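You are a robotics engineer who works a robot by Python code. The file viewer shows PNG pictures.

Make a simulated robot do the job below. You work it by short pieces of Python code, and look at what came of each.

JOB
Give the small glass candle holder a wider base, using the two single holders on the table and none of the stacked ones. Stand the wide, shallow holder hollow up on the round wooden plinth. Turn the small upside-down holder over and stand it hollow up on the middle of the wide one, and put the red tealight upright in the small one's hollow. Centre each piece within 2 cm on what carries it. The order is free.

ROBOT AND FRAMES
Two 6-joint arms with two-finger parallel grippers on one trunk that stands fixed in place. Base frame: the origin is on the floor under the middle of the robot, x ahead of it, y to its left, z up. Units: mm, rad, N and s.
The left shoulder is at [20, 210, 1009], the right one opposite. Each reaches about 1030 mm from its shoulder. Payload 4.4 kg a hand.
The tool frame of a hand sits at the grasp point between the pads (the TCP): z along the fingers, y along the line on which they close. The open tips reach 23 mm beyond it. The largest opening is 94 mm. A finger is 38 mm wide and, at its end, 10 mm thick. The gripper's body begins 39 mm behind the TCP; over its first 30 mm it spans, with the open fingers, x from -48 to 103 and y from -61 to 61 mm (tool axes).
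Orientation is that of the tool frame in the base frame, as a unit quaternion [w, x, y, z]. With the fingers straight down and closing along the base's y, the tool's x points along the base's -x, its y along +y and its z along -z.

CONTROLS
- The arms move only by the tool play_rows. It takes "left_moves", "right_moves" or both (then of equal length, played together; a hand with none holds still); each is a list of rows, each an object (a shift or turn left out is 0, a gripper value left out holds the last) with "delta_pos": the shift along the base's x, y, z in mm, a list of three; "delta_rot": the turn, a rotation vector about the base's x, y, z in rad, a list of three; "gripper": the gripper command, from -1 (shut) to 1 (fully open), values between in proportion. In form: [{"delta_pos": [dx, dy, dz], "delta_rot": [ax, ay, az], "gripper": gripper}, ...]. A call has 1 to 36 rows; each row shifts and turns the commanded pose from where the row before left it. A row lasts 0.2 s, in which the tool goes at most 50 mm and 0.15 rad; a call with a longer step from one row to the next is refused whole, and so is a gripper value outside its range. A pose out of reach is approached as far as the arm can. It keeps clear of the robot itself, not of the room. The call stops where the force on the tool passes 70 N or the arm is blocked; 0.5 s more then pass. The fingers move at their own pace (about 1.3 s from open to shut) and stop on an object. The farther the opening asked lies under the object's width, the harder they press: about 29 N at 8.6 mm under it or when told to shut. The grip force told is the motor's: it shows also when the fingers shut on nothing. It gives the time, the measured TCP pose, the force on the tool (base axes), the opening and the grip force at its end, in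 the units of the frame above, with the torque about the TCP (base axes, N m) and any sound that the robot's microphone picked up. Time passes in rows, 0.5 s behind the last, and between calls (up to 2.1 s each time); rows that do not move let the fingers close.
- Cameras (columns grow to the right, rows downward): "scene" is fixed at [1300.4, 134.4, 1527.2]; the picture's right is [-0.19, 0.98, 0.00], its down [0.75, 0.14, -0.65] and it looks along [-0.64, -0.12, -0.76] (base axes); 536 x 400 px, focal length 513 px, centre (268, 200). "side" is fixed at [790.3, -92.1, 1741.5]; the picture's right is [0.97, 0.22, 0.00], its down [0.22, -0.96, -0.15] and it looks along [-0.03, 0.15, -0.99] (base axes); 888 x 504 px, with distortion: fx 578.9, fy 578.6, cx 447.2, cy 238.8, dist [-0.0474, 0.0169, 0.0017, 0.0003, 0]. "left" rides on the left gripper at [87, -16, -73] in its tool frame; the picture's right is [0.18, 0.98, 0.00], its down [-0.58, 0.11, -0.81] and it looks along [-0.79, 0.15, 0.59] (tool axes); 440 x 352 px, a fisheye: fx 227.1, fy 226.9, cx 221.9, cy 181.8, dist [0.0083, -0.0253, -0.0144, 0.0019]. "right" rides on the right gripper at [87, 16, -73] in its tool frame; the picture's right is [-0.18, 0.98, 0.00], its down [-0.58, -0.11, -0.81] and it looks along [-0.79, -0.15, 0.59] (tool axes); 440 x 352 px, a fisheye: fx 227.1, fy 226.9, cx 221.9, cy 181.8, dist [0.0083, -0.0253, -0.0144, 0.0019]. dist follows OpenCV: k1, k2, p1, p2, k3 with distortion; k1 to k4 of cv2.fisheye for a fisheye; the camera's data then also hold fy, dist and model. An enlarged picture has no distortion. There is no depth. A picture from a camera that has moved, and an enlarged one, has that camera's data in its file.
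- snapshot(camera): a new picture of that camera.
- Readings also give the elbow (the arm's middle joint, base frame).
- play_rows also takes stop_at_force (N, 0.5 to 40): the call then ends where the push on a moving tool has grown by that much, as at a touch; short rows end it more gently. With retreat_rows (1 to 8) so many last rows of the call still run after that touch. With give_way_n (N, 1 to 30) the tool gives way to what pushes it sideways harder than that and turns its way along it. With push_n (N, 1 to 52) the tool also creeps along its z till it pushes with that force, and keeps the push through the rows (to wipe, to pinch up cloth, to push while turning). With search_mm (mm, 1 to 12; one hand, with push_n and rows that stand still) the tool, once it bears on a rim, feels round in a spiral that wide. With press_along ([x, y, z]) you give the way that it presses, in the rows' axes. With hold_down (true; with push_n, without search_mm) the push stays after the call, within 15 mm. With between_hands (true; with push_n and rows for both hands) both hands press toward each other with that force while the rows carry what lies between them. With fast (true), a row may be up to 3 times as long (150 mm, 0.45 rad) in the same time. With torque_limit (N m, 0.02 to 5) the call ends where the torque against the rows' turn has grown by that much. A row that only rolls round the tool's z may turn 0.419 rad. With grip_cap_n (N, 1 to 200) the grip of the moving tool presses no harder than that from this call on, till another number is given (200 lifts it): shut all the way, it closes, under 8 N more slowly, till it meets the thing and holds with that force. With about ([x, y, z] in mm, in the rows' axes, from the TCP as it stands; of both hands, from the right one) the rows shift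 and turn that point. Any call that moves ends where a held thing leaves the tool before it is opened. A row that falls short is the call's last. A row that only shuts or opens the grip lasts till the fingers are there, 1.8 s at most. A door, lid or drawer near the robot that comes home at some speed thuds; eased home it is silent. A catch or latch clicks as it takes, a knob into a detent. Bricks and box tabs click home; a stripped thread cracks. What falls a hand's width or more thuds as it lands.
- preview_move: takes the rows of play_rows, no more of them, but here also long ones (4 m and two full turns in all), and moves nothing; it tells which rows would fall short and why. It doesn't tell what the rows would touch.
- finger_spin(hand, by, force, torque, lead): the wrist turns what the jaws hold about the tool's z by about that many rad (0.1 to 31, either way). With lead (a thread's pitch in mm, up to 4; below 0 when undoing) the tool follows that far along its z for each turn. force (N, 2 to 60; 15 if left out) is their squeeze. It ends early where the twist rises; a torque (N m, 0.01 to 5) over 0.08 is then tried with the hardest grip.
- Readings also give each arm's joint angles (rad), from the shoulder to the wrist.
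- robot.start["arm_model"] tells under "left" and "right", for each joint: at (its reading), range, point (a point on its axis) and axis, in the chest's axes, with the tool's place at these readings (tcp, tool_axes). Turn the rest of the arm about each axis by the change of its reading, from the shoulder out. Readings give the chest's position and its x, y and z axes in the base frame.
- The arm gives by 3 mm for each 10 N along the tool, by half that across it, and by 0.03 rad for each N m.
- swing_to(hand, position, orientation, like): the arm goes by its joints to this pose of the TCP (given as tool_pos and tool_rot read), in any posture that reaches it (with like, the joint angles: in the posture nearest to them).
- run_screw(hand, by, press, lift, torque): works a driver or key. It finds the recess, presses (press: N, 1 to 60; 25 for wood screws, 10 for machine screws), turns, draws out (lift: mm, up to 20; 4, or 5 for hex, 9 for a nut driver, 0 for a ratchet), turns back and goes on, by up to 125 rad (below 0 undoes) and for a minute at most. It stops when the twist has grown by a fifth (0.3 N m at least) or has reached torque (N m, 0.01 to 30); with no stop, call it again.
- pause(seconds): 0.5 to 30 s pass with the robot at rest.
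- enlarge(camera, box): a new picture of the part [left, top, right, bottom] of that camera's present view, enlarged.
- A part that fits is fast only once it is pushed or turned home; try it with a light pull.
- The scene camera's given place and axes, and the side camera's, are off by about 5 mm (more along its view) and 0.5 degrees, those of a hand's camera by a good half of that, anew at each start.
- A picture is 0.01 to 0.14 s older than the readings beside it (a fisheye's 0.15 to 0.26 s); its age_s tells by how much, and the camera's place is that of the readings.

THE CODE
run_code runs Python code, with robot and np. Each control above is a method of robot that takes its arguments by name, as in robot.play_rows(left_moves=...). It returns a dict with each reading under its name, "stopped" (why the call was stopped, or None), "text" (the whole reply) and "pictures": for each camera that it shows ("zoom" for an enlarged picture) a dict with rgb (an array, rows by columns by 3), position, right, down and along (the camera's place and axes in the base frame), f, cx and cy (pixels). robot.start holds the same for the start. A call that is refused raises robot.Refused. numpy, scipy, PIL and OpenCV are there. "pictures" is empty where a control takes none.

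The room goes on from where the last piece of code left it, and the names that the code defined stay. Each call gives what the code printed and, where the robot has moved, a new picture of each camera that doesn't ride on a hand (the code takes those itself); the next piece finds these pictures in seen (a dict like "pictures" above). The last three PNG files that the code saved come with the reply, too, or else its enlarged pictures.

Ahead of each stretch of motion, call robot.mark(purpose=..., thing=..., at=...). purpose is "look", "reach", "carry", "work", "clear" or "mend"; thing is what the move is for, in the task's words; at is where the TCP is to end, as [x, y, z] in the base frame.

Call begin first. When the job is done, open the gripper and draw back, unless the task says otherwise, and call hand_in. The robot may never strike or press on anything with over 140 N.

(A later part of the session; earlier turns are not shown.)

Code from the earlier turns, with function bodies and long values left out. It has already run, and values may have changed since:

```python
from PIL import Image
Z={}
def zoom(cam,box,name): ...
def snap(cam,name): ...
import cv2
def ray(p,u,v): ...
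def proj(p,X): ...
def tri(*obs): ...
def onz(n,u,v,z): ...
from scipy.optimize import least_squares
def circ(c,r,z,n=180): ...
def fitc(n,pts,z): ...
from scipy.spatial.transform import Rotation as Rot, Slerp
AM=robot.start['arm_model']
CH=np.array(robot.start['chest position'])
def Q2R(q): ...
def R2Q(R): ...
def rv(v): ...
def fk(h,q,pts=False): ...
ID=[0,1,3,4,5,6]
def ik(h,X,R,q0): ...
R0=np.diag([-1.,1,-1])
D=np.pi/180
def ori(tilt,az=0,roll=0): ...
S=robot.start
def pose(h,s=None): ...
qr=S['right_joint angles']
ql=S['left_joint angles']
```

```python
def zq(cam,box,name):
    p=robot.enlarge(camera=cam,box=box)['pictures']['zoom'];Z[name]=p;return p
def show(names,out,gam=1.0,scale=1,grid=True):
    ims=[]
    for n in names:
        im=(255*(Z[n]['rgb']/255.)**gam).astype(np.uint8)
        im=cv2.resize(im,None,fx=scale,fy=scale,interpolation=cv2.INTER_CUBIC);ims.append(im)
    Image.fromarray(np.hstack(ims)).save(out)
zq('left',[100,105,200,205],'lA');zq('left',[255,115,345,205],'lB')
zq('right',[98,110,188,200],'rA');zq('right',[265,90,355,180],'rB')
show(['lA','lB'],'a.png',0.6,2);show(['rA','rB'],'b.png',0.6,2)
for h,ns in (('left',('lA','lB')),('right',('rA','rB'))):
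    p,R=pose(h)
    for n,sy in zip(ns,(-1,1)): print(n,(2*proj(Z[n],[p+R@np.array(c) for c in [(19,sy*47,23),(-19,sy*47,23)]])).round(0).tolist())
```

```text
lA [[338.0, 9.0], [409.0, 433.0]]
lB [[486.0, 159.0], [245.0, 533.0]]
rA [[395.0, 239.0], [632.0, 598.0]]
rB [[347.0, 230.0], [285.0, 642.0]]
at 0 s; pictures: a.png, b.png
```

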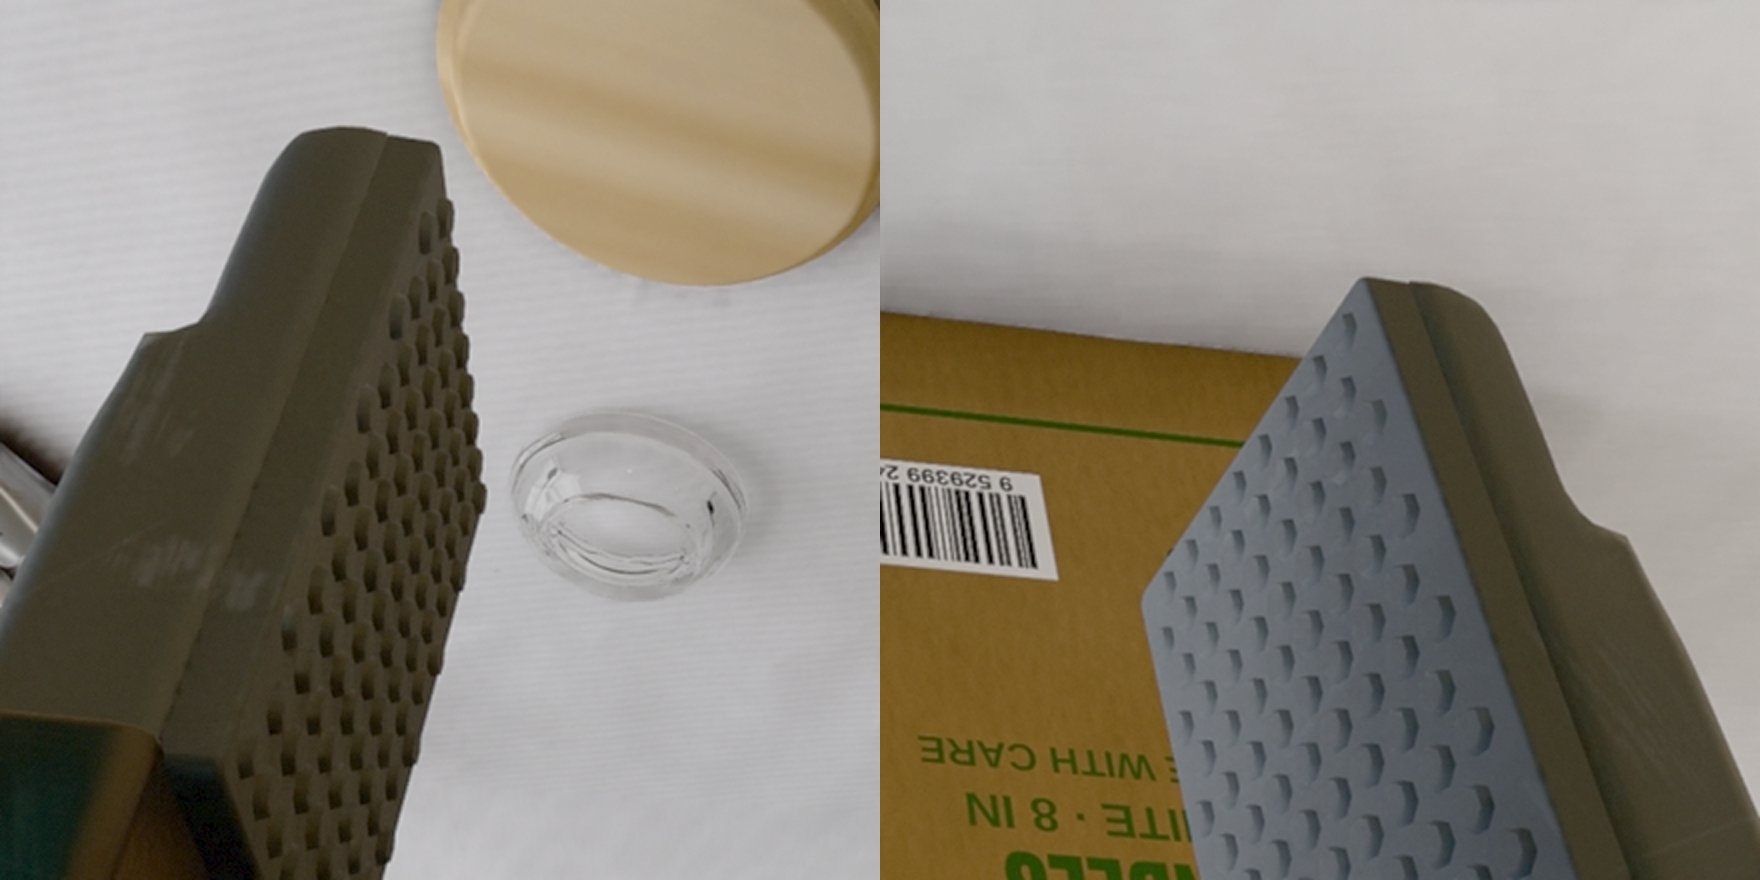

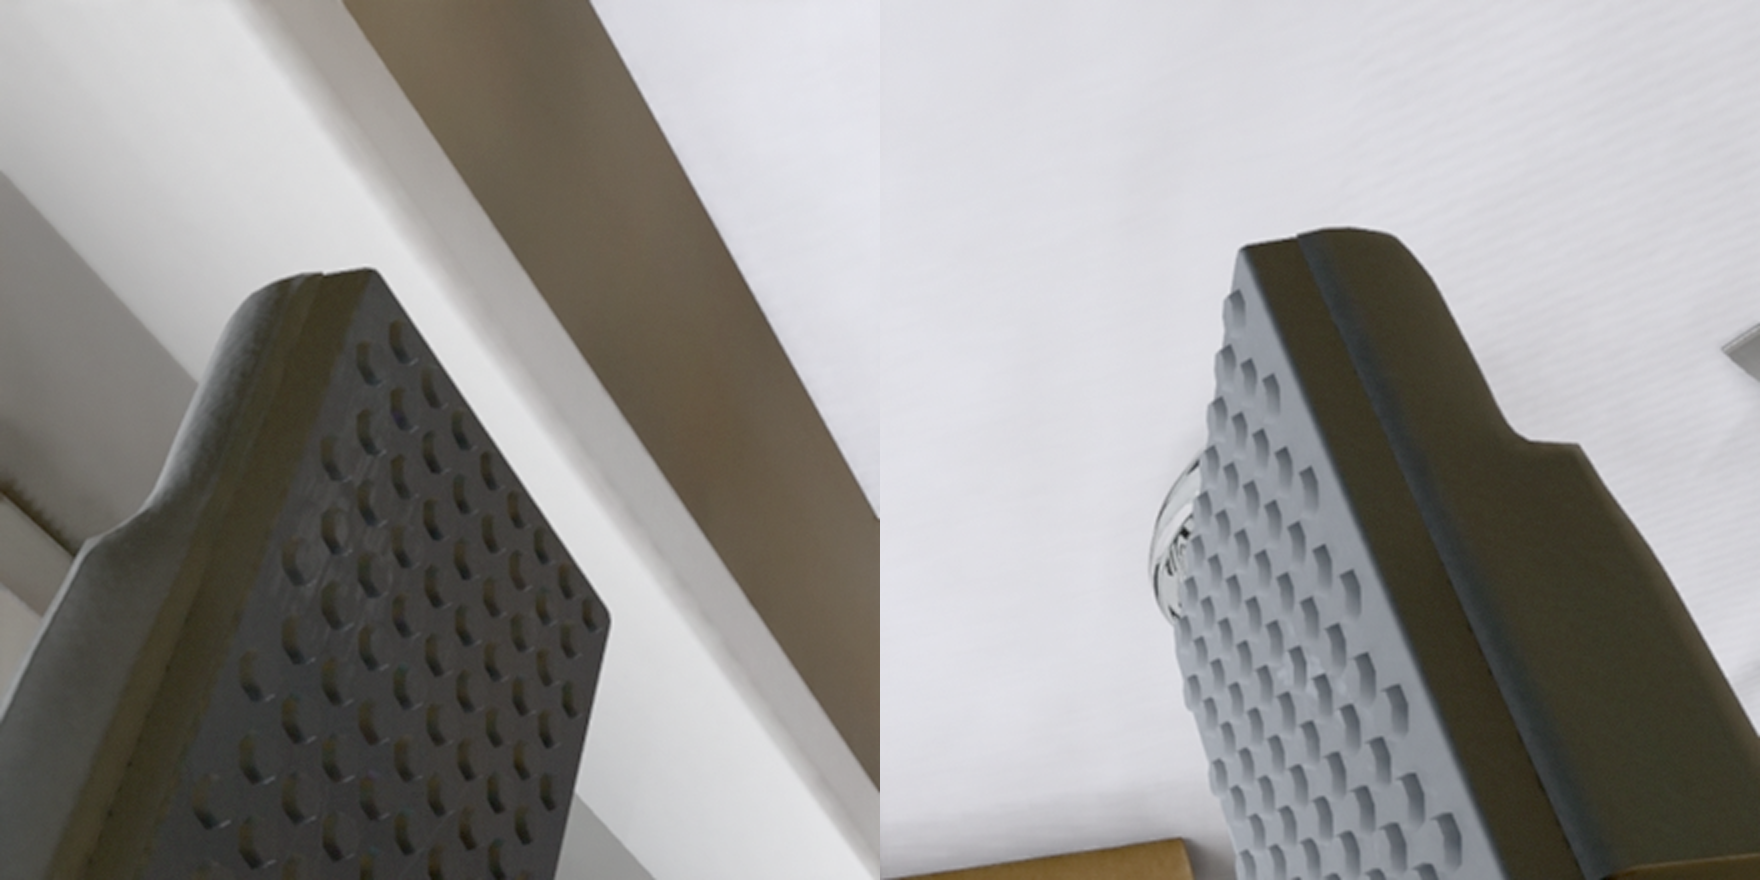

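```python
CAMS=['scene','side','left','right']
def camof(n): return 'scene' if n.startswith('sc') else 'side' if n.startswith('si') else 'left' if n.startswith('l') else 'right'
COR={c:np.zeros(6) for c in CAMS}
NOM={'left':np.array([87,-16,-73.]),'right':np.array([87,16,-73.])}
def axes(p): return np.stack([p['right'],p['down'],p['along']],1)
CT={h:pose(h)[1].T@axes(robot.start['pictures'][h]) for h in NOM}
def cc(n,C=None):
    C=C or COR;p=dict(Z[n]);c=C[camof(n)];A=axes(p)
    p['position']=p['position']+A@c[:3];A=A@rv(c[3:]);p['right'],p['down'],p['along']=A.T;return p
def toolfrom(n):
    h=camof(n);R=axes(Z[n])@CT[h].T;return Z[n]['position']-R@NOM[h],R
print(toolfrom('lA')[0],toolfrom('rA')[0],fk('left',ql)[0],fk('right',qr)[0])
# pad corners: (picture, hand-pose picture, sx, sy, u, v)
PAD=[('lA','lA',1,-1,440/2,142/2),('lB','lA',1,1,483/2,275/2),('lB','lA',-1,1,260/2,598/2),
('rA','rA',1,-1,374/2,266/2),('rA','rA',-1,-1,612/2,616/2),('rB','rA',1,1,360/2,246/2),
('sc_lf','lA',-1,1,353,353),('sc_lf','lA',1,1,345,296),('sc_lf','lA',-1,-1,95,324),
('sc_rf','rA',-1,-1,166,256),('sc_rf','rA',1,-1,210,203),('sc_rf','rA',-1,1,402,284)]
FE={'speck':[('si_small',130,419),('sc_small',106,46),('l_small',110.5,297)],
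'wick':[('si_tea',459,264),('sc_tea',251,178),('l_wide',334,287)]}
FE0={'speck':[810.5,156.8,753.5],'wick':[994.8,-125,774.6]}
# circles: name -> (x,y,z,r), outline points
CI={}
CI0={}
def cres(p,c,pts):
    out=[]
    for u,v in pts:
        o,d=ray(p,u,v);X=o+d*(c[2]-o[2])/d[2];out.append(np.linalg.norm(X[:2]-c[:2])-c[3])
    return np.array(out)
def ba(verbose=True):
    global COR
    fn=list(FE);cn=list(CI)
    x0=np.r_[np.zeros(24),18.5,47.6,22.7,np.ravel([FE0[k] for k in fn]),np.ravel([CI0[k] for k in cn])]
    def f(x):
        C={c:x[6*i:6*i+6] for i,c in enumerate(CAMS)};r=[];P={}
        def g(n):
            if n not in P:P[n]=cc(n,C)
            return P[n]
        for c in CAMS:
            r+=list(C[c]/(np.array([4,4,7,.007,.007,.007]) if c in('scene','side') else np.array([2.5,2.5,4,.004,.004,.004])))
        r+=list((x[24:27]-[18.5,47.6,22.7])/.4)
        def e(n,X,u,v,s):
            p=g(n);o,d=ray(p,u,v);w=X-o;return list((w-d*(w@d))/s)
        for n,hn,sx,sy,u,v in PAD:
            p,R=toolfrom(hn);r+=e(n,p+R@(x[24:27]*[sx,sy,1]),u,v,.2 if n[0]!='s' else .9)
        k=27
        for nm in fn:
            for n,u,v in FE[nm]: r+=e(n,x[k:k+3],u,v,.7 if n!='l_wide' else 1.5)
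            k+=3
        for nm in cn:
            for n,pts in CI[nm]: r+=list(cres(g(n),x[k:k+4],pts)/1.)
            k+=4
        return np.array(r)
    s=least_squares(f,x0,x_scale='jac');x=s.x
    COR={c:x[6*i:6*i+6] for i,c in enumerate(CAMS)}
    sd=np.sqrt(np.diag(np.linalg.inv(s.jac.T@s.jac)))
    for c in CAMS: print(c,COR[c][:3].round(1),(COR[c][3:]/D).round(2))
    print('pad',x[24:27].round(1),'cost',round(s.cost,1),'max',np.abs(s.fun).max().round(1));k=27
    for nm in fn: print(nm,x[k:k+3].round(1),sd[k:k+3].round(1));k+=3
    for nm in cn: print(nm,x[k:k+4].round(1),sd[k:k+4].round(1));k+=4
ba()
def tri(*obs):
    A=np.zeros((3,3));b=np.zeros(3);rs=[]
    for n,u,v in obs:
        o,d=ray(cc(n),u,v);M=np.eye(3)-np.outer(d,d);A+=M;b+=M@o;rs.append((o,M))
    X=np.linalg.solve(A,b)
    return X.round(1),[round(float(np.linalg.norm(M@(X-o))),1) for o,M in rs]
def onz(n,u,v,z):
    o,d=ray(cc(n),u,v);return (o+d*(z-o[2])/d[2]).round(2)
print('tea top',tri(('si_tea',451,256),('sc_tea',262,190)))
print('plinth top',tri(('si_plinth',443,240),('sc_plinth',274,180)))
print('wide rim',tri(('si_wide',454,258),('sc_wide',263,187)))
print('small',tri(('si_small',441,258),('sc_small',258,241)))
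print('small base',tri(('si_small',453,237),('sc_small',266,217.5),('l_small',222.5,270)))
show(['sc_wide'],'a.png',1.5,3)
zq('left',[19,130,55,166],'l_wide2');show(['l_wide2'],'b.png',1.5,2)
```

```text
[ 561.99507804  299.10881563 1047.7011839 ] [ 616.69303728 -328.55420755 1042.16179538] [ 562.42412059  299.14472961 1048.24637057] [ 619.00620948 -329.64122925 1041.63035057]
scene [21.7 -9.4 -4.5] [-0.92 -1.12 -0.33]
side [ 9.4 -3.4  0.3] [1.44 1.58 5.9 ]
left [ 1.6 -2.5 -9.7] [ 0.7  -1.61 -0.58]
right [ 1.1 -2.3  0.5] [ 0.08 -0.01  0.15]
pad [18.7 47.9 22.7] cost 553.1 max 14.8
speck [852.4 171.5 814.1] [1.1 0.9 1.5]
wick [1002.4 -117.9  777.9] [1.2 1.4 2.4]
tea top (array([1004. , -114.3,  773.5]), [1.3, 1.3])
plinth top (array([783.6, 237.7, 841. ]), [7.6, 7.6])
wide rim (array([ 882.1, -149.5,  788.7]), [6.0, 6.0])
small (array([925.1, 221. , 826.4]), [1.1, 1.1])
small base (array([906.6, 224.4, 782.5]), [31.0, 13.2, 27.1])
at 0 s; pictures: a.png, b.png
```

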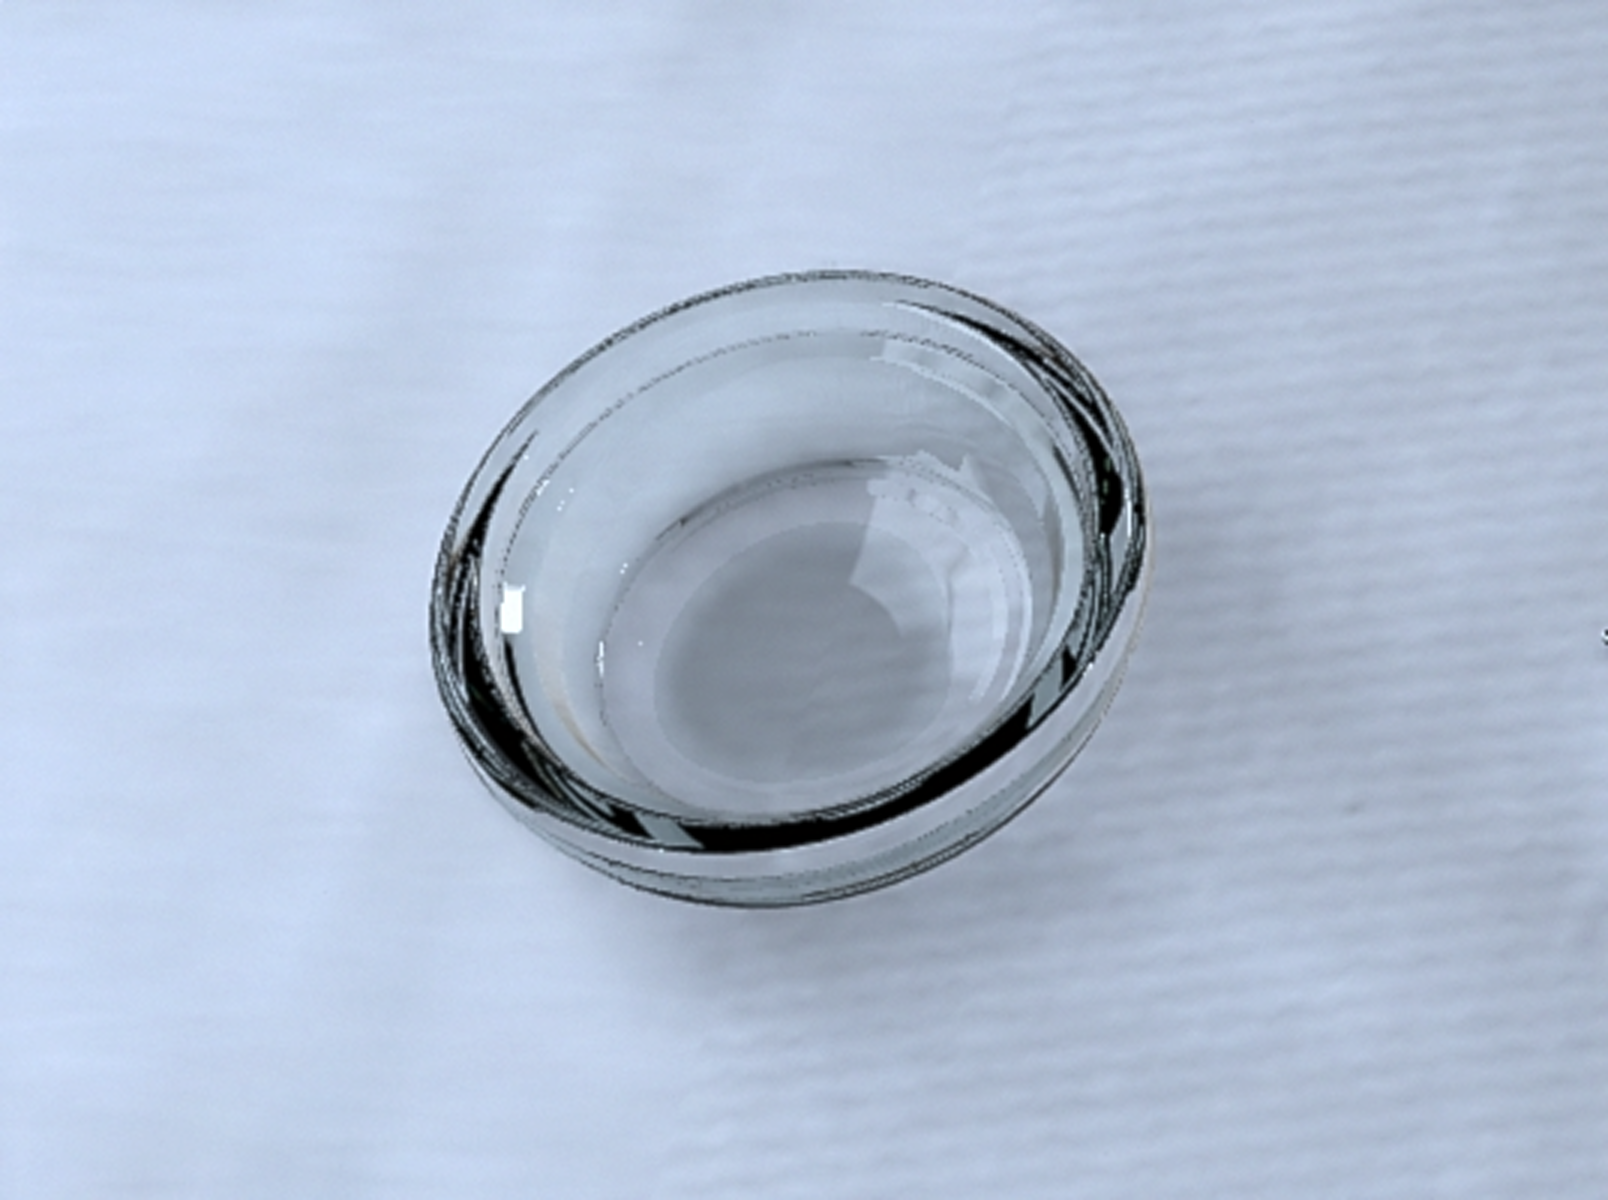

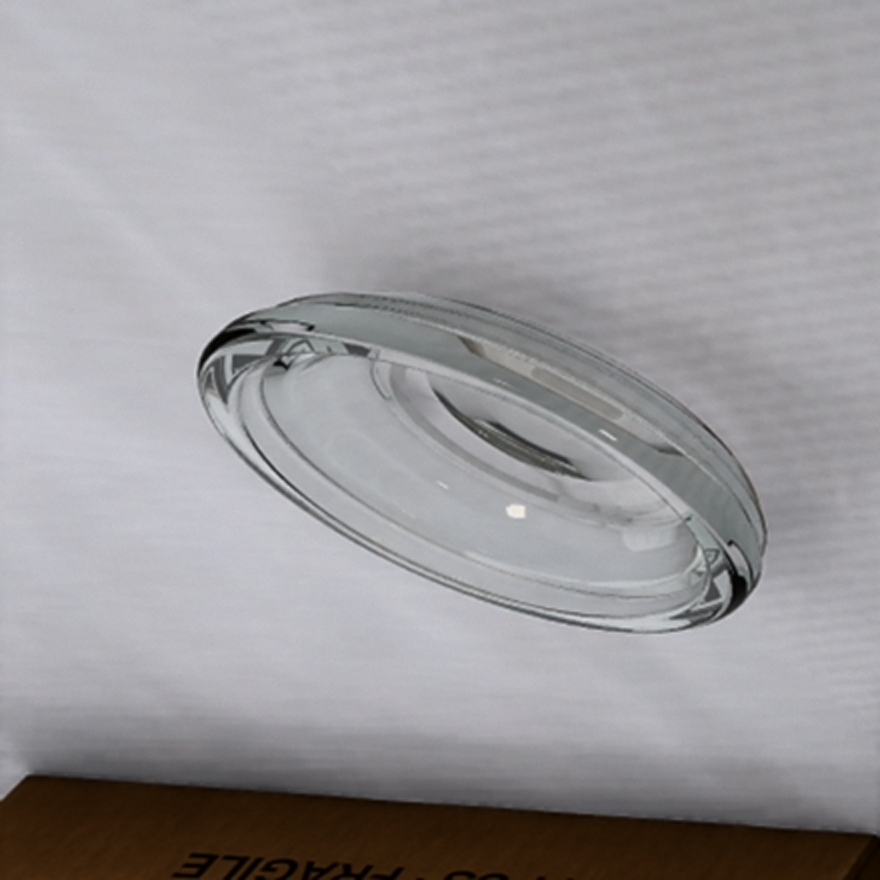

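```python
FE['speck']=FE['speck'][:2]
FE['speck2']=[('si_small',583,461),('sc_small',115,349),('l_small',110.5,297)];FE0['speck2']=[935,173,752]
ba()
print('tea top',tri(('si_tea',451,256),('sc_tea',262,190)))
print('plinth top',tri(('si_plinth',443,240),('sc_plinth',274,180)))
print('wide rim',tri(('si_wide',454,258),('sc_wide',263,187)))
print('small',tri(('si_small',441,258),('sc_small',258,241)))
print('small base',tri(('si_small',453,237),('sc_small',266,217.5),('l_small',222.5,270)))
for z in (770,775,780): print(fitc('si_wide',[(277,258),(631,258),(452,76),(454,439)],z))
```

```text
scene [ 0.5  1.3 -0. ] [-0.16 -0.07  0.07]
side [ 1.1 -0.1  7.5] [-0.01  0.11 -0.08]
left [-2.  -4.2 -8.2] [ 0.09 -0.22 -0.12]
right [ 1.1 -2.3  1.1] [ 0.07 -0.    0.14]
pad [18.6 47.6 22.6] cost 7.6 max 2.1
speck [813.2 157.1 750.6] [1.6 0.9 2.8]
wick [ 997.2 -123.9  772.6] [1.2 1.4 2.4]
speck2 [938.3 173.5 751.2] [1.2 0.9 1.9]
tea top (array([ 996.8, -122.9,  765.8]), [0.3, 0.3])
plinth top (array([732.5, 233.8, 764.1]), [0.1, 0.1])
wide rim (array([ 875.4, -164.7,  778.4]), [0.5, 0.5])
small (array([888. , 220.9, 754. ]), [0.1, 0.1])
small base (array([888.1, 220.6, 773.3]), [0.8, 0.5, 1.1])
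(array([ 876.2, -165.3,   45.8]), np.float64(0.04))
(array([ 875.8, -165. ,   45.6]), np.float64(0.04))
(array([ 875.3, -164.6,   45.3]), np.float64(0.04))
at 0 s; pictures: none, as the robot has not moved
```

```python
from scipy.interpolate import BSpline
def bez(P,t):
    P=np.array(P,float);k=min(3,len(P)-1);kn=np.r_[np.zeros(k),np.linspace(0,1,len(P)-k+1),np.ones(k)]
    return BSpline(kn,P,k)(t)
def sm(t,a=0,b=1): x=np.clip((t-a)/(b-a),0,1);return x*x*(3-2*x)
def lin(t,a=0,b=1): return np.clip((t-a)/(b-a),0,1)
TT=np.linspace(0,1,801)
def track(P,Rf):
    return bez(P,TT),Rot.from_matrix(np.array([Rf(t) for t in TT]))
def slerp(Ra,Rb,a=0,b=1):
    w=Rot.from_matrix(Rb@Ra.T).as_rotvec();return lambda t:rv(w*sm(t,a,b))@Ra
def timing(trs,v=40,w=.125,ramp=3,nmin=2):
    c=np.max([np.maximum(np.linalg.norm(np.diff(X,axis=0),axis=1)/v,(R[1:]*R[:-1].inv()).magnitude()/w) for X,R in trs],0)+1e-9
    s=np.r_[0,np.cumsum(c)];n=nmin
    while True:
        k=np.arange(n);sp=np.minimum(1,np.minimum(k+.7,n-k-.3)/ramp)
        if sp.sum()>=s[-1]:break
        n+=1
    return np.interp(np.r_[0,np.cumsum(sp)]/sp.sum()*s[-1],s,TT)
def sample(tr,ts):
    X,R=tr;return np.stack([np.interp(ts,TT,X[:,i]) for i in range(3)],1),Slerp(TT,R)(np.clip(ts,0,1))
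def rows(tr,ts,g=None):
    X,R=sample(tr,ts);out=[]
    for i in range(1,len(ts)):
        r={'delta_pos':(X[i]-X[i-1]).tolist(),'delta_rot':(R[i]*R[i-1].inv()).as_rotvec().tolist()}
        if g is not None:r['gripper']=float(g(ts[i]) if callable(g) else g)
        out.append(r)
    return out
def joints(h,tr,ts,q=None,every=3):
    X,R=sample(tr,ts);q=S[h+'_joint angles'] if q is None else q
    for i in range(len(ts)):
        q,e=ik(h,X[i],R[i].as_matrix(),q)
        if i%every==0 or i==len(ts)-1 or e>.5: P=fk(h,q,1)[2];print(h,i,X[i].round(),q[ID].round(2),'err',round(e,1),'elb',P[3].round(),'wr',P[5].round())
    return q
def rep(hs=('left','right')):
    print('t',S['clock'],'stopped',S['stopped'])
    for h in hs: print(h,S[h+'_tool_pos'],'fk',fk(h,S[h+'_joint angles'])[0].round(1),S[h+'_tool_rot'],'F',S[h+'_force'],'T',S[h+'_torque'],'w',S[h+'_gripper_width'],'g',S[h+'_grasp_force'],S[h+'_joint angles'])
def play(**k):
    global S
    r=robot.play_rows(**k);S={**S,**r};rep([h for h in('left','right') if h+'_moves' in k])
    ex=[l for l in r['text'].split('\n') if not l.startswith(('left_','right_','chest','clock'))];print(ex);return r
def gw(w): return w/47-1
WIDE=np.array([875.5,-164.8,777.]);Rw=ori(15,5)
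Gw=WIDE-9*Rw[:,2];pre=Gw-38*Rw[:,2]+[-12,-1,0]
p,R=pose('right');tr=track([p,p+[110,80,-30],pre+[-45,-8,90],pre],slerp(R,Rw,0,.85));ts=timing([tr])
joints('right',tr,ts);rw=rows(tr,ts,1);print(robot.preview_move(right_moves=rw)['text'])
robot.mark(purpose='reach',thing='wide, shallow holder',at=Gw.tolist())
play(right_moves=rw);print(pre,R2Q(Rw))
snap('right','r1');zq('right',[100,30,340,240],'r1z');show(['r1'],'a.png',1,2);show(['r1z'],'b.png',1,3);print(toolfrom('r1')[0])
```

```text
right 0 [ 618. -330. 1043.] [-0.04  0.48  1.71 -0.41  1.01  0.27] err 0.0 elb [ 272. -336. 1384.] wr [ 618. -330. 1220.]
right 3 [ 669. -291. 1023.] [-0.08  0.6   1.58 -0.42  1.    0.3 ] err 0.0 elb [ 317. -311. 1358.] wr [ 664. -291. 1200.]
right 6 [ 750. -228.  964.] [-0.13  0.8   1.43 -0.47  0.86  0.35] err 0.0 elb [ 381. -269. 1304.] wr [ 724. -230. 1139.]
right 9 [ 819. -180.  880.] [-0.13  1.01  1.26 -0.55  0.71  0.39] err 0.0 elb [ 436. -231. 1227.] wr [ 774. -184. 1051.]
right 12 [ 851. -167.  822.] [-0.12  1.17  1.08 -0.53  0.73  0.36] err 0.0 elb [ 464. -210. 1163.] wr [ 806. -171.  993.]
every row is in reach
t 2.8 stopped None
right [853.1, -169.1, 821.2] fk [ 854.1 -168.6  820.9] [0.129, -0.044, 0.991, 0.005] F [0.0, -0.1, -1.2] T [-0.02, 0.02, 0.02] w 93.9 g 0.0 [-0.115, 1.178, 0.0, 1.061, -0.527, 0.74, 0.346]
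["right joints allow a turn about the tool's z of: [2.618, -3.316]"]
[ 851.38179446 -166.86020561  822.39851384] [np.float64(0.13040196020729428), np.float64(-0.04324621745963609), np.float64(0.9905012255519767), np.float64(0.005693472539768736)]
[ 851.35264676 -167.26505549  822.02219255]
at 3 s; pictures: scene, side, a.png, b.png
```

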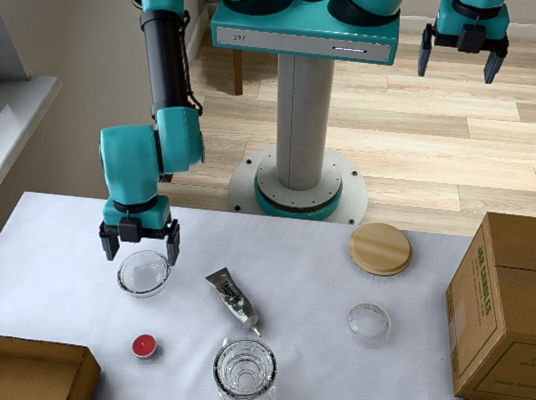

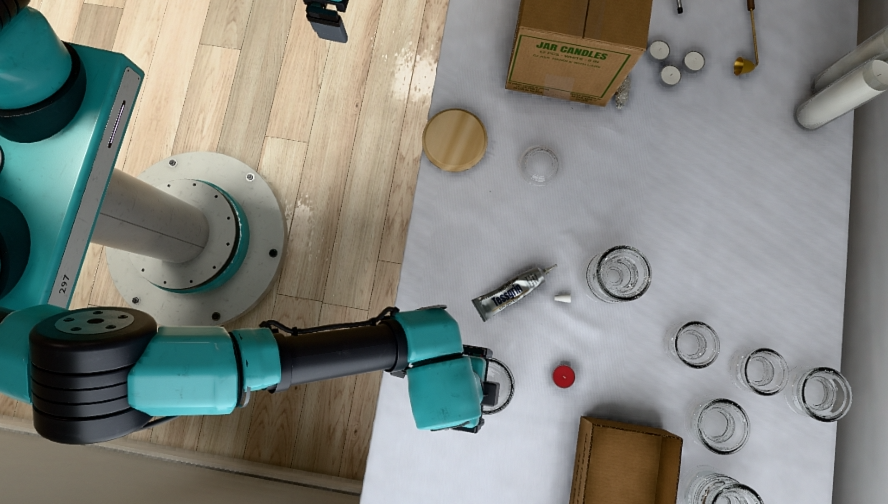

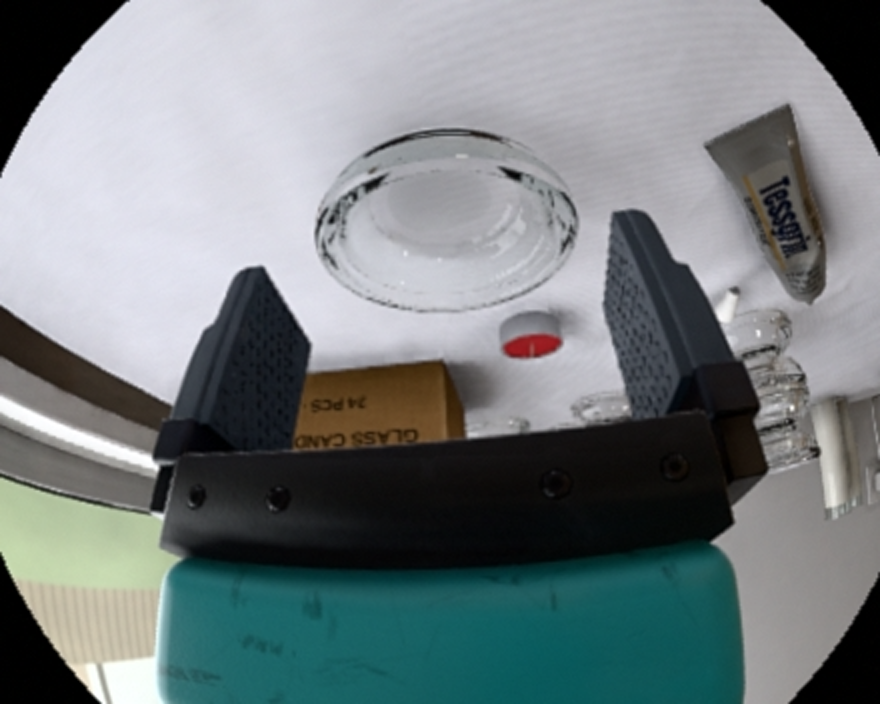

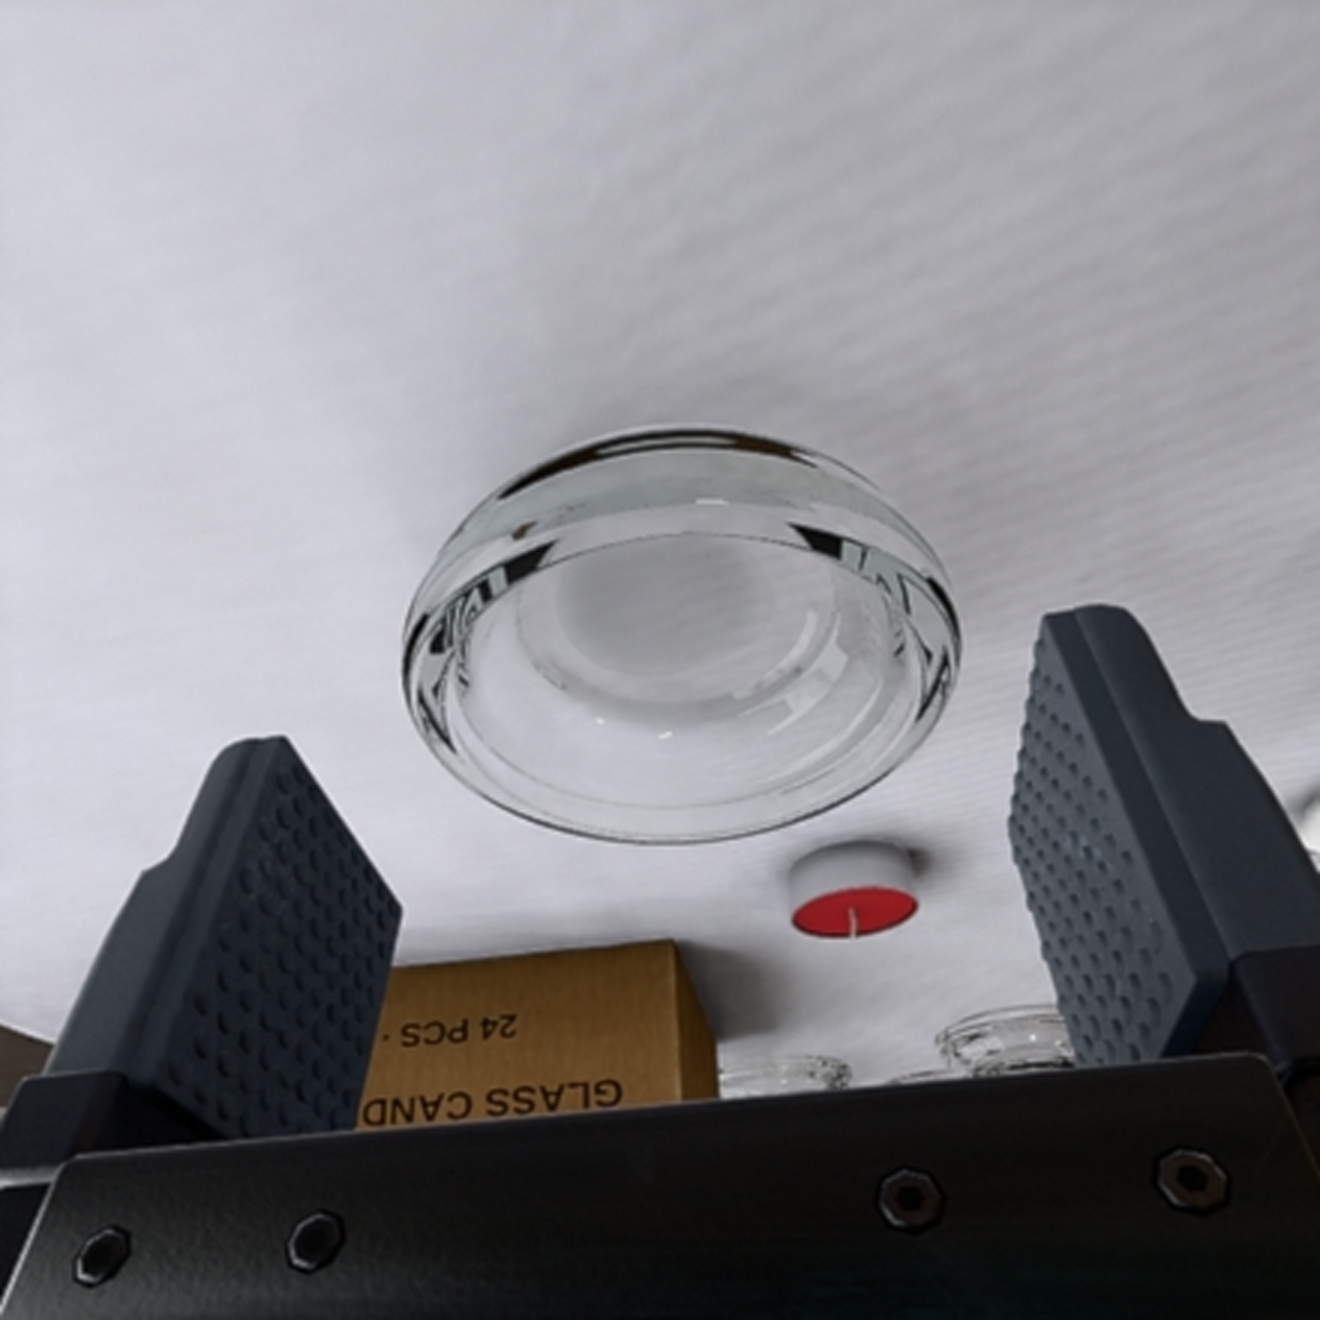

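```python
FE['wick'].append(('r1z',854/3,936/3));ba()
def dtor(p,u,v,c,z,R):
    o,d=ray(p,u,v);P=circ(c,R,z,1440)-o;return np.linalg.norm(P-np.outer(P@d,d),axis=1).min()
def sres(p,pts,c,z,R,rho):
    # signed gap between outline rays and a rounded disc
    out=[]
    for u,v in pts:
        o,d=ray(p,u,v);X=o+d*(z-o[2])/d[2];s=1 if np.linalg.norm(X[:2]-c)>R-rho else -1
        out.append(s*dtor(p,u,v,c,z,R-rho)-rho)
    return out
pr=(np.array([(402,670),(415,732),(470,791),(560,831),(660,845),(760,833),(860,795),(935,727),(962,650)])-1)/3
psi=[(277,258),(631,258),(452,76),(454,439)]
psc=(np.array([(430,620),(1147,520),(840,269),(600,342),(1050,340)])-1)/3
for rho in (2,3):
    s=least_squares(lambda x:np.r_[3*np.array(sres(cc('r1z'),pr,x[:2],x[2],x[3],rho)),sres(cc('si_wide'),psi,x[:2],x[2],x[3],rho),sres(cc('sc_wide'),psc,x[:2],x[2],x[3],rho)],[875,-165,778,45]);print(rho,s.x.round(2),s.fun.round(1))
    p,R=toolfrom('r1z');print('in tool',R.T@(s.x[:3]-p))
    s=least_squares(lambda x:sres(cc('r1z'),pr,x[:2],x[2],45.5,rho),[875,-165,778]);print(' hand only',s.x.round(2),s.fun.round(1),R.T@(s.x[:3]-p))
print('tea',tri(('si_tea',451,256),('sc_tea',262,190),('r1z',855/3,911/3)))
zq('right',[150,40,300,180],'r1y');show(['r1y'],'b.png',1.5,3)
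```

```text
scene [ 0.7  1.5 -0. ] [-0.15 -0.08  0.07]
side [ 0.7 -0.   7.2] [0.   0.08 0.01]
left [-2.  -3.9 -8.2] [ 0.23 -0.2  -0.04]
right [ 1.1 -2.4  1. ] [0.02 0.01 0.15]
pad [18.6 47.6 22.6] cost 8.2 max 2.1
speck [812.4 157.2 749.3] [1.4 0.8 2.4]
wick [ 996.5 -124.5  770.2] [0.9 0.7 0.9]
speck2 [937.7 173.6 749.9] [1.  0.8 1.4]
2 [ 874.11 -165.11  774.91   45.12] [-0.9  0.  -0.2 -0.3  0.5 -0.1  0.  -0.7 -0.   0.2  0.8  0.1  0.7  0.6
  0.4  1.   0.9  0.2]
in tool [-9.9798785   0.14939916 51.4070948 ]
 hand only [ 875.65 -165.16  773.89] [-0.1  0.1 -0.  -0.1  0.2 -0.1  0.  -0.2  0.1] [-1.11941069e+01 -4.02131069e-02  5.27766459e+01]
3 [ 874.07 -165.11  774.36   45.19] [-1.1  0.3 -0.  -0.3  0.3 -0.3  0.  -0.5 -0.   0.1  0.8  0.   0.7  0.6
  0.2  1.   0.9  0.3]
in tool [-9.80123657  0.15281252 51.92466269]
 hand only [ 875.35 -165.14  773.51] [-0.2  0.2  0.  -0.1  0.1 -0.1  0.  -0.1  0.1] [-1.08112690e+01  7.45562103e-03  5.30685471e+01]
tea (array([ 995.9, -123.6,  762.7]), [0.5, 0.4, 0.3])
at 3 s; pictures: b.png
```

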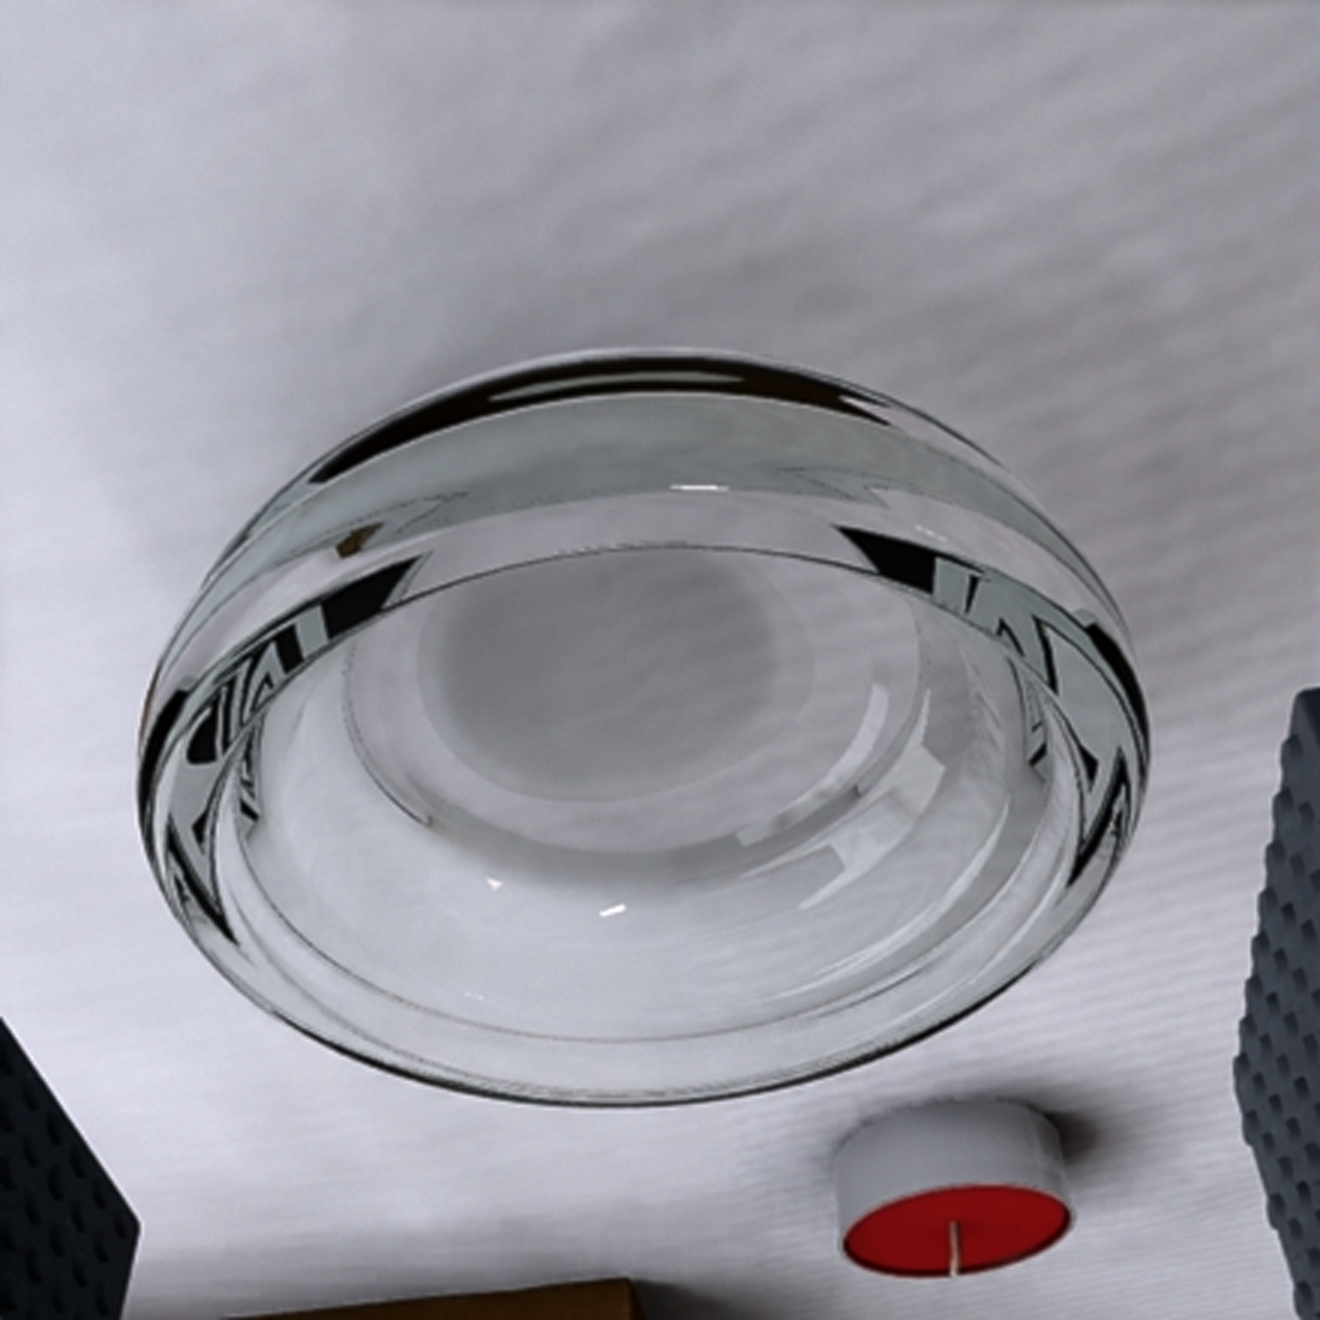

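```python
def straight(d,step=5,g=None,rot=None):
    d=np.array(d,float);n=max(1,int(np.ceil(np.linalg.norm(d)/step)));out=[]
    for i in range(n):
        r={'delta_pos':(d/n).tolist()}
        if rot is not None:r['delta_rot']=(np.array(rot)/n).tolist()
        if g is not None:r['gripper']=g
        out.append(r)
    return out
p,R=toolfrom('r1z');d=R@np.array([-10.5,0.05,43.5])
robot.mark(purpose='reach',thing='wide, shallow holder',at=(p+d).tolist())
r=play(right_moves=straight(d),stop_at_force=5)
if not r['stopped']:
    play(right_moves=[{'gripper':gw(78)}]*2,grip_cap_n=22)
snap('right','r2');zq('right',[100,70,340,280],'r2z');show(['r2z'],'b.png',1,2);print(toolfrom('r2')[0],p+d)
```

```text
t 5.0 stopped None
right [874.2, -166.1, 781.2] fk [ 874.7 -166.5  781.8] [0.129, -0.044, 0.991, 0.005] F [-0.4, -0.4, -0.5] T [0.02, 0.01, -0.03] w 93.9 g 0.1 [-0.099, 1.293, 0.0, 0.899, -0.501, 0.773, 0.297]
["right joints allow a turn about the tool's z of: [2.618, -3.316]"]
t 5.8 stopped None
right [873.6, -164.8, 782.2] fk [ 874.6 -164.4  780.7] [0.13, -0.044, 0.991, 0.005] F [0.1, 0.2, 0.9] T [0.03, 0.06, 0.0] w 90.2 g 19.8 [-0.101, 1.297, 0.0, 0.894, -0.499, 0.777, 0.295]
["right joints allow a turn about the tool's z of: [2.618, -3.316]"]
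[ 872.94616335 -165.02513943  783.00238523] [ 872.59515526 -165.34101959  782.68459708]
at 6 s; pictures: scene, side, b.png
```

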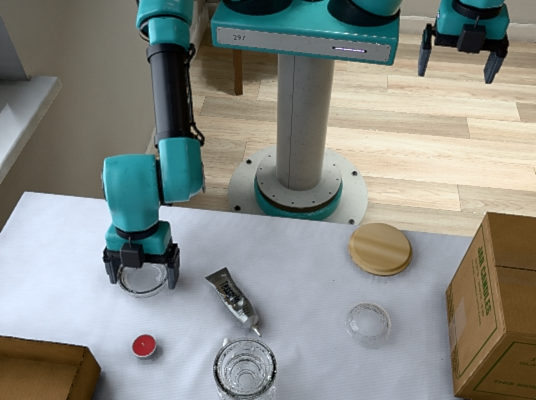

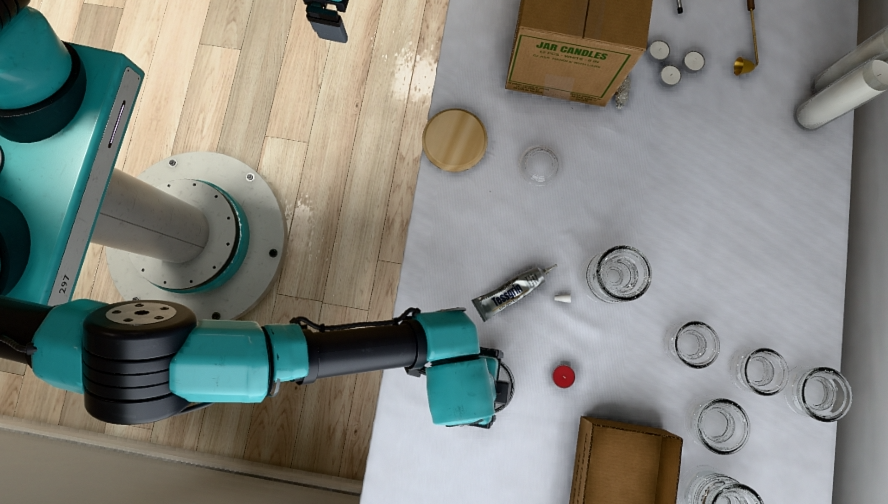

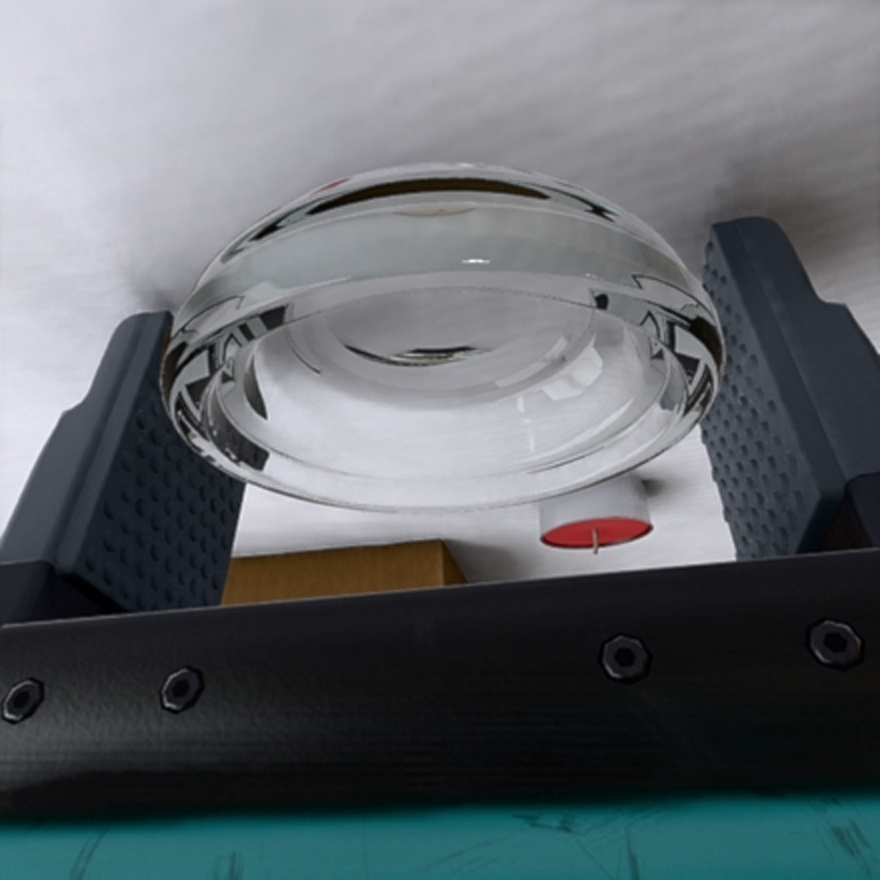

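```python
Z['si1']=seen['side'];Z['sc1']=seen['scene']
P=fk('right',S['right_joint angles'],1)[2];print(P.round())
print(proj(cc('si1'),P[3:]).round(),proj(cc('sc1'),P[3:]).round())
print('forearm end',tri(('si1',413,348),('sc1',178,150)),'forearm start',tri(('si1',307,355),('sc1',168,55)),onz('si1',450,307,960),onz('si1',455,425,980))
print('plinth',tri(('si_plinth',443,240),('sc_plinth',274,180),('l_plinth',233,236)))
print(fitc('si_plinth',[(237,256),(649,256),(443,53),(443,454)],755))
PL=np.array([731.8,234.])
Rp=ori(15,25);Gp=np.r_[PL,774+16]-9*Rp[:,2]
p,R=toolfrom('r2')
tr=track([p,p+[-3,0,50],p+[-60,110,85],Gp+[20,-90,70],Gp+[0,0,50],Gp+[0,0,9]],slerp(R,Rp,.1,.85));ts=timing([tr],v=36)
joints('right',tr,ts);rw=rows(tr,ts);print(robot.preview_move(right_moves=rw)['text'])
```

```text
[[  21. -148.  841.]
 [  21. -210. 1008.]
 [ 155. -210. 1049.]
 [ 480. -196. 1106.]
 [ 600. -172. 1077.]
 [ 829. -168.  952.]
 [ 847. -167.  884.]]
[[144. 359.]
 [264. 362.]
 [462. 393.]
 [473. 390.]] [[170. -26.]
 [163.  28.]
 [130. 184.]
 [136. 221.]]
forearm end (array([ 751.6, -121.3,  957. ]), [4.2, 4.2]) forearm start (array([ 639.9, -155.4, 1054.6]), [0.8, 0.8]) [788.98 -61.82 960.  ] [ 828.   -205.55  980.  ]
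plinth (array([730.9, 233.8, 761.6]), [0.9, 0.5, 1.2])
(array([732. , 233.3,  58.2]), np.float64(0.35))
right 0 [ 873. -165.  783.] [-0.1   1.29  0.91 -0.5   0.77  0.3 ] err 0.0 elb [ 479. -198. 1111.] wr [ 827. -169.  954.]
right 3 [ 858. -141.  830.] [-0.15  1.19  1.02 -0.52  0.77  0.36] err 0.0 elb [ 466. -192. 1157.] wr [ 813. -145. 1001.]
right 6 [818. -53. 859.] [-0.27  1.12  1.2  -0.56  0.72  0.47] err 0.0 elb [ 445. -155. 1204.] wr [ 773.  -61. 1030.]
right 9 [783.  41. 867.] [-0.39  1.13  1.25 -0.55  0.7   0.49] err 0.0 elb [ 428. -106. 1217.] wr [ 739.   28. 1038.]
right 12 [754. 138. 863.] [-0.51  1.2   1.2  -0.52  0.72  0.47] err 0.0 elb [ 414.  -47. 1208.] wr [ 711.  120. 1034.]
right 15 [731. 225. 833.] [-0.61  1.33  1.06 -0.49  0.75  0.49] err 0.0 elb [ 402.   14. 1168.] wr [ 690.  206. 1004.]
right 17 [730. 233. 808.] [-0.61  1.37  1.04 -0.5   0.73  0.51] err 0.0 elb [ 404.   22. 1150.] wr [688. 214. 979.]
right hand would fall short: row 15, 16 (row 15: the arm would meet the other arm; short by 17.0 mm and 0.0 rad; another posture of the arm reaches the last pose)
at 6 s; pictures: scene, side
```

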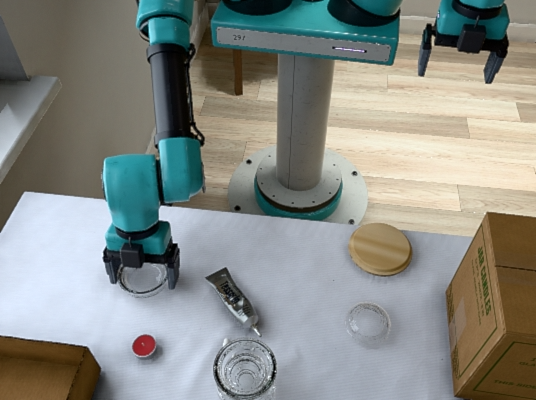

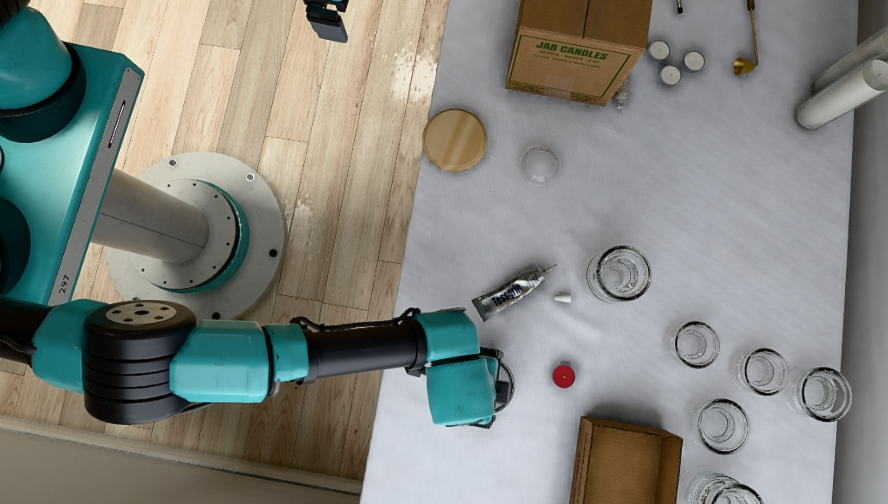

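```python
pl,Rl=pose('left')
ok=None
for dy in (30,50,70,90):
    trl=(pl+np.outer(sm(TT,0,.7),[0,dy,dy*.3]),Rot.from_matrix([Rl]*len(TT)))
    t=robot.preview_move(right_moves=rw,left_moves=rows(trl,ts))['text'];print(dy,t)
    if 'every row' in t and ok is None: ok=dy
if ok is not None:
    dy=ok+30;trl=(pl+np.outer(sm(TT,0,.7),[0,dy,dy*.3]),Rot.from_matrix([Rl]*len(TT)))
    robot.mark(purpose='carry',thing='wide, shallow holder',at=Gp.tolist())
    play(right_moves=rw,left_moves=rows(trl,ts))
    snap('right','r3');zq('right',[100,40,340,250],'r3z');show(['r3z'],'b.png',1,3);print(toolfrom('r3')[0],Gp)
    zq('scene',[325,180,435,290],'sc3');show(['sc3'],'a.png',1,2)
```

```text
30 every row is in reach
50 every row is in reach
70 every row is in reach
90 every row is in reach
t 7.4 stopped stopped in row 7 (right hand): the held thing left the tool; the commanded pose is now the measured one
left [562.3, 330.6, 1058.8] fk [ 562.5  330.8 1057.6] [0.0, 0.0, 1.0, -0.001] F [0.9, 0.5, -0.4] T [0.02, -0.03, -0.01] w 94.0 g 0.0 [-0.052, 0.358, 0.0, 1.866, -0.424, 0.981, 0.302]
right [809.8, -31.9, 859.2] fk [811.1 -32.9 859.4] [0.132, -0.095, 0.987, 0.009] F [0.5, 0.3, 0.2] T [0.02, -0.01, -0.02] w 78.3 g 0.0 [-0.298, 1.126, 0.0, 1.218, -0.576, 0.71, 0.489]
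["left joints allow a turn about the tool's z of: [3.316, -2.618]", "right joints allow a turn about the tool's z of: [2.443, -3.491]", 'stopped in row 7 (right hand): the held thing left the tool; the commanded pose is now the measured one']
[808.11069857 -32.55353905 859.54610053] [729.68887256 233.01556511 798.69333244]
at 7 s; pictures: scene, side, b.png, a.png
```

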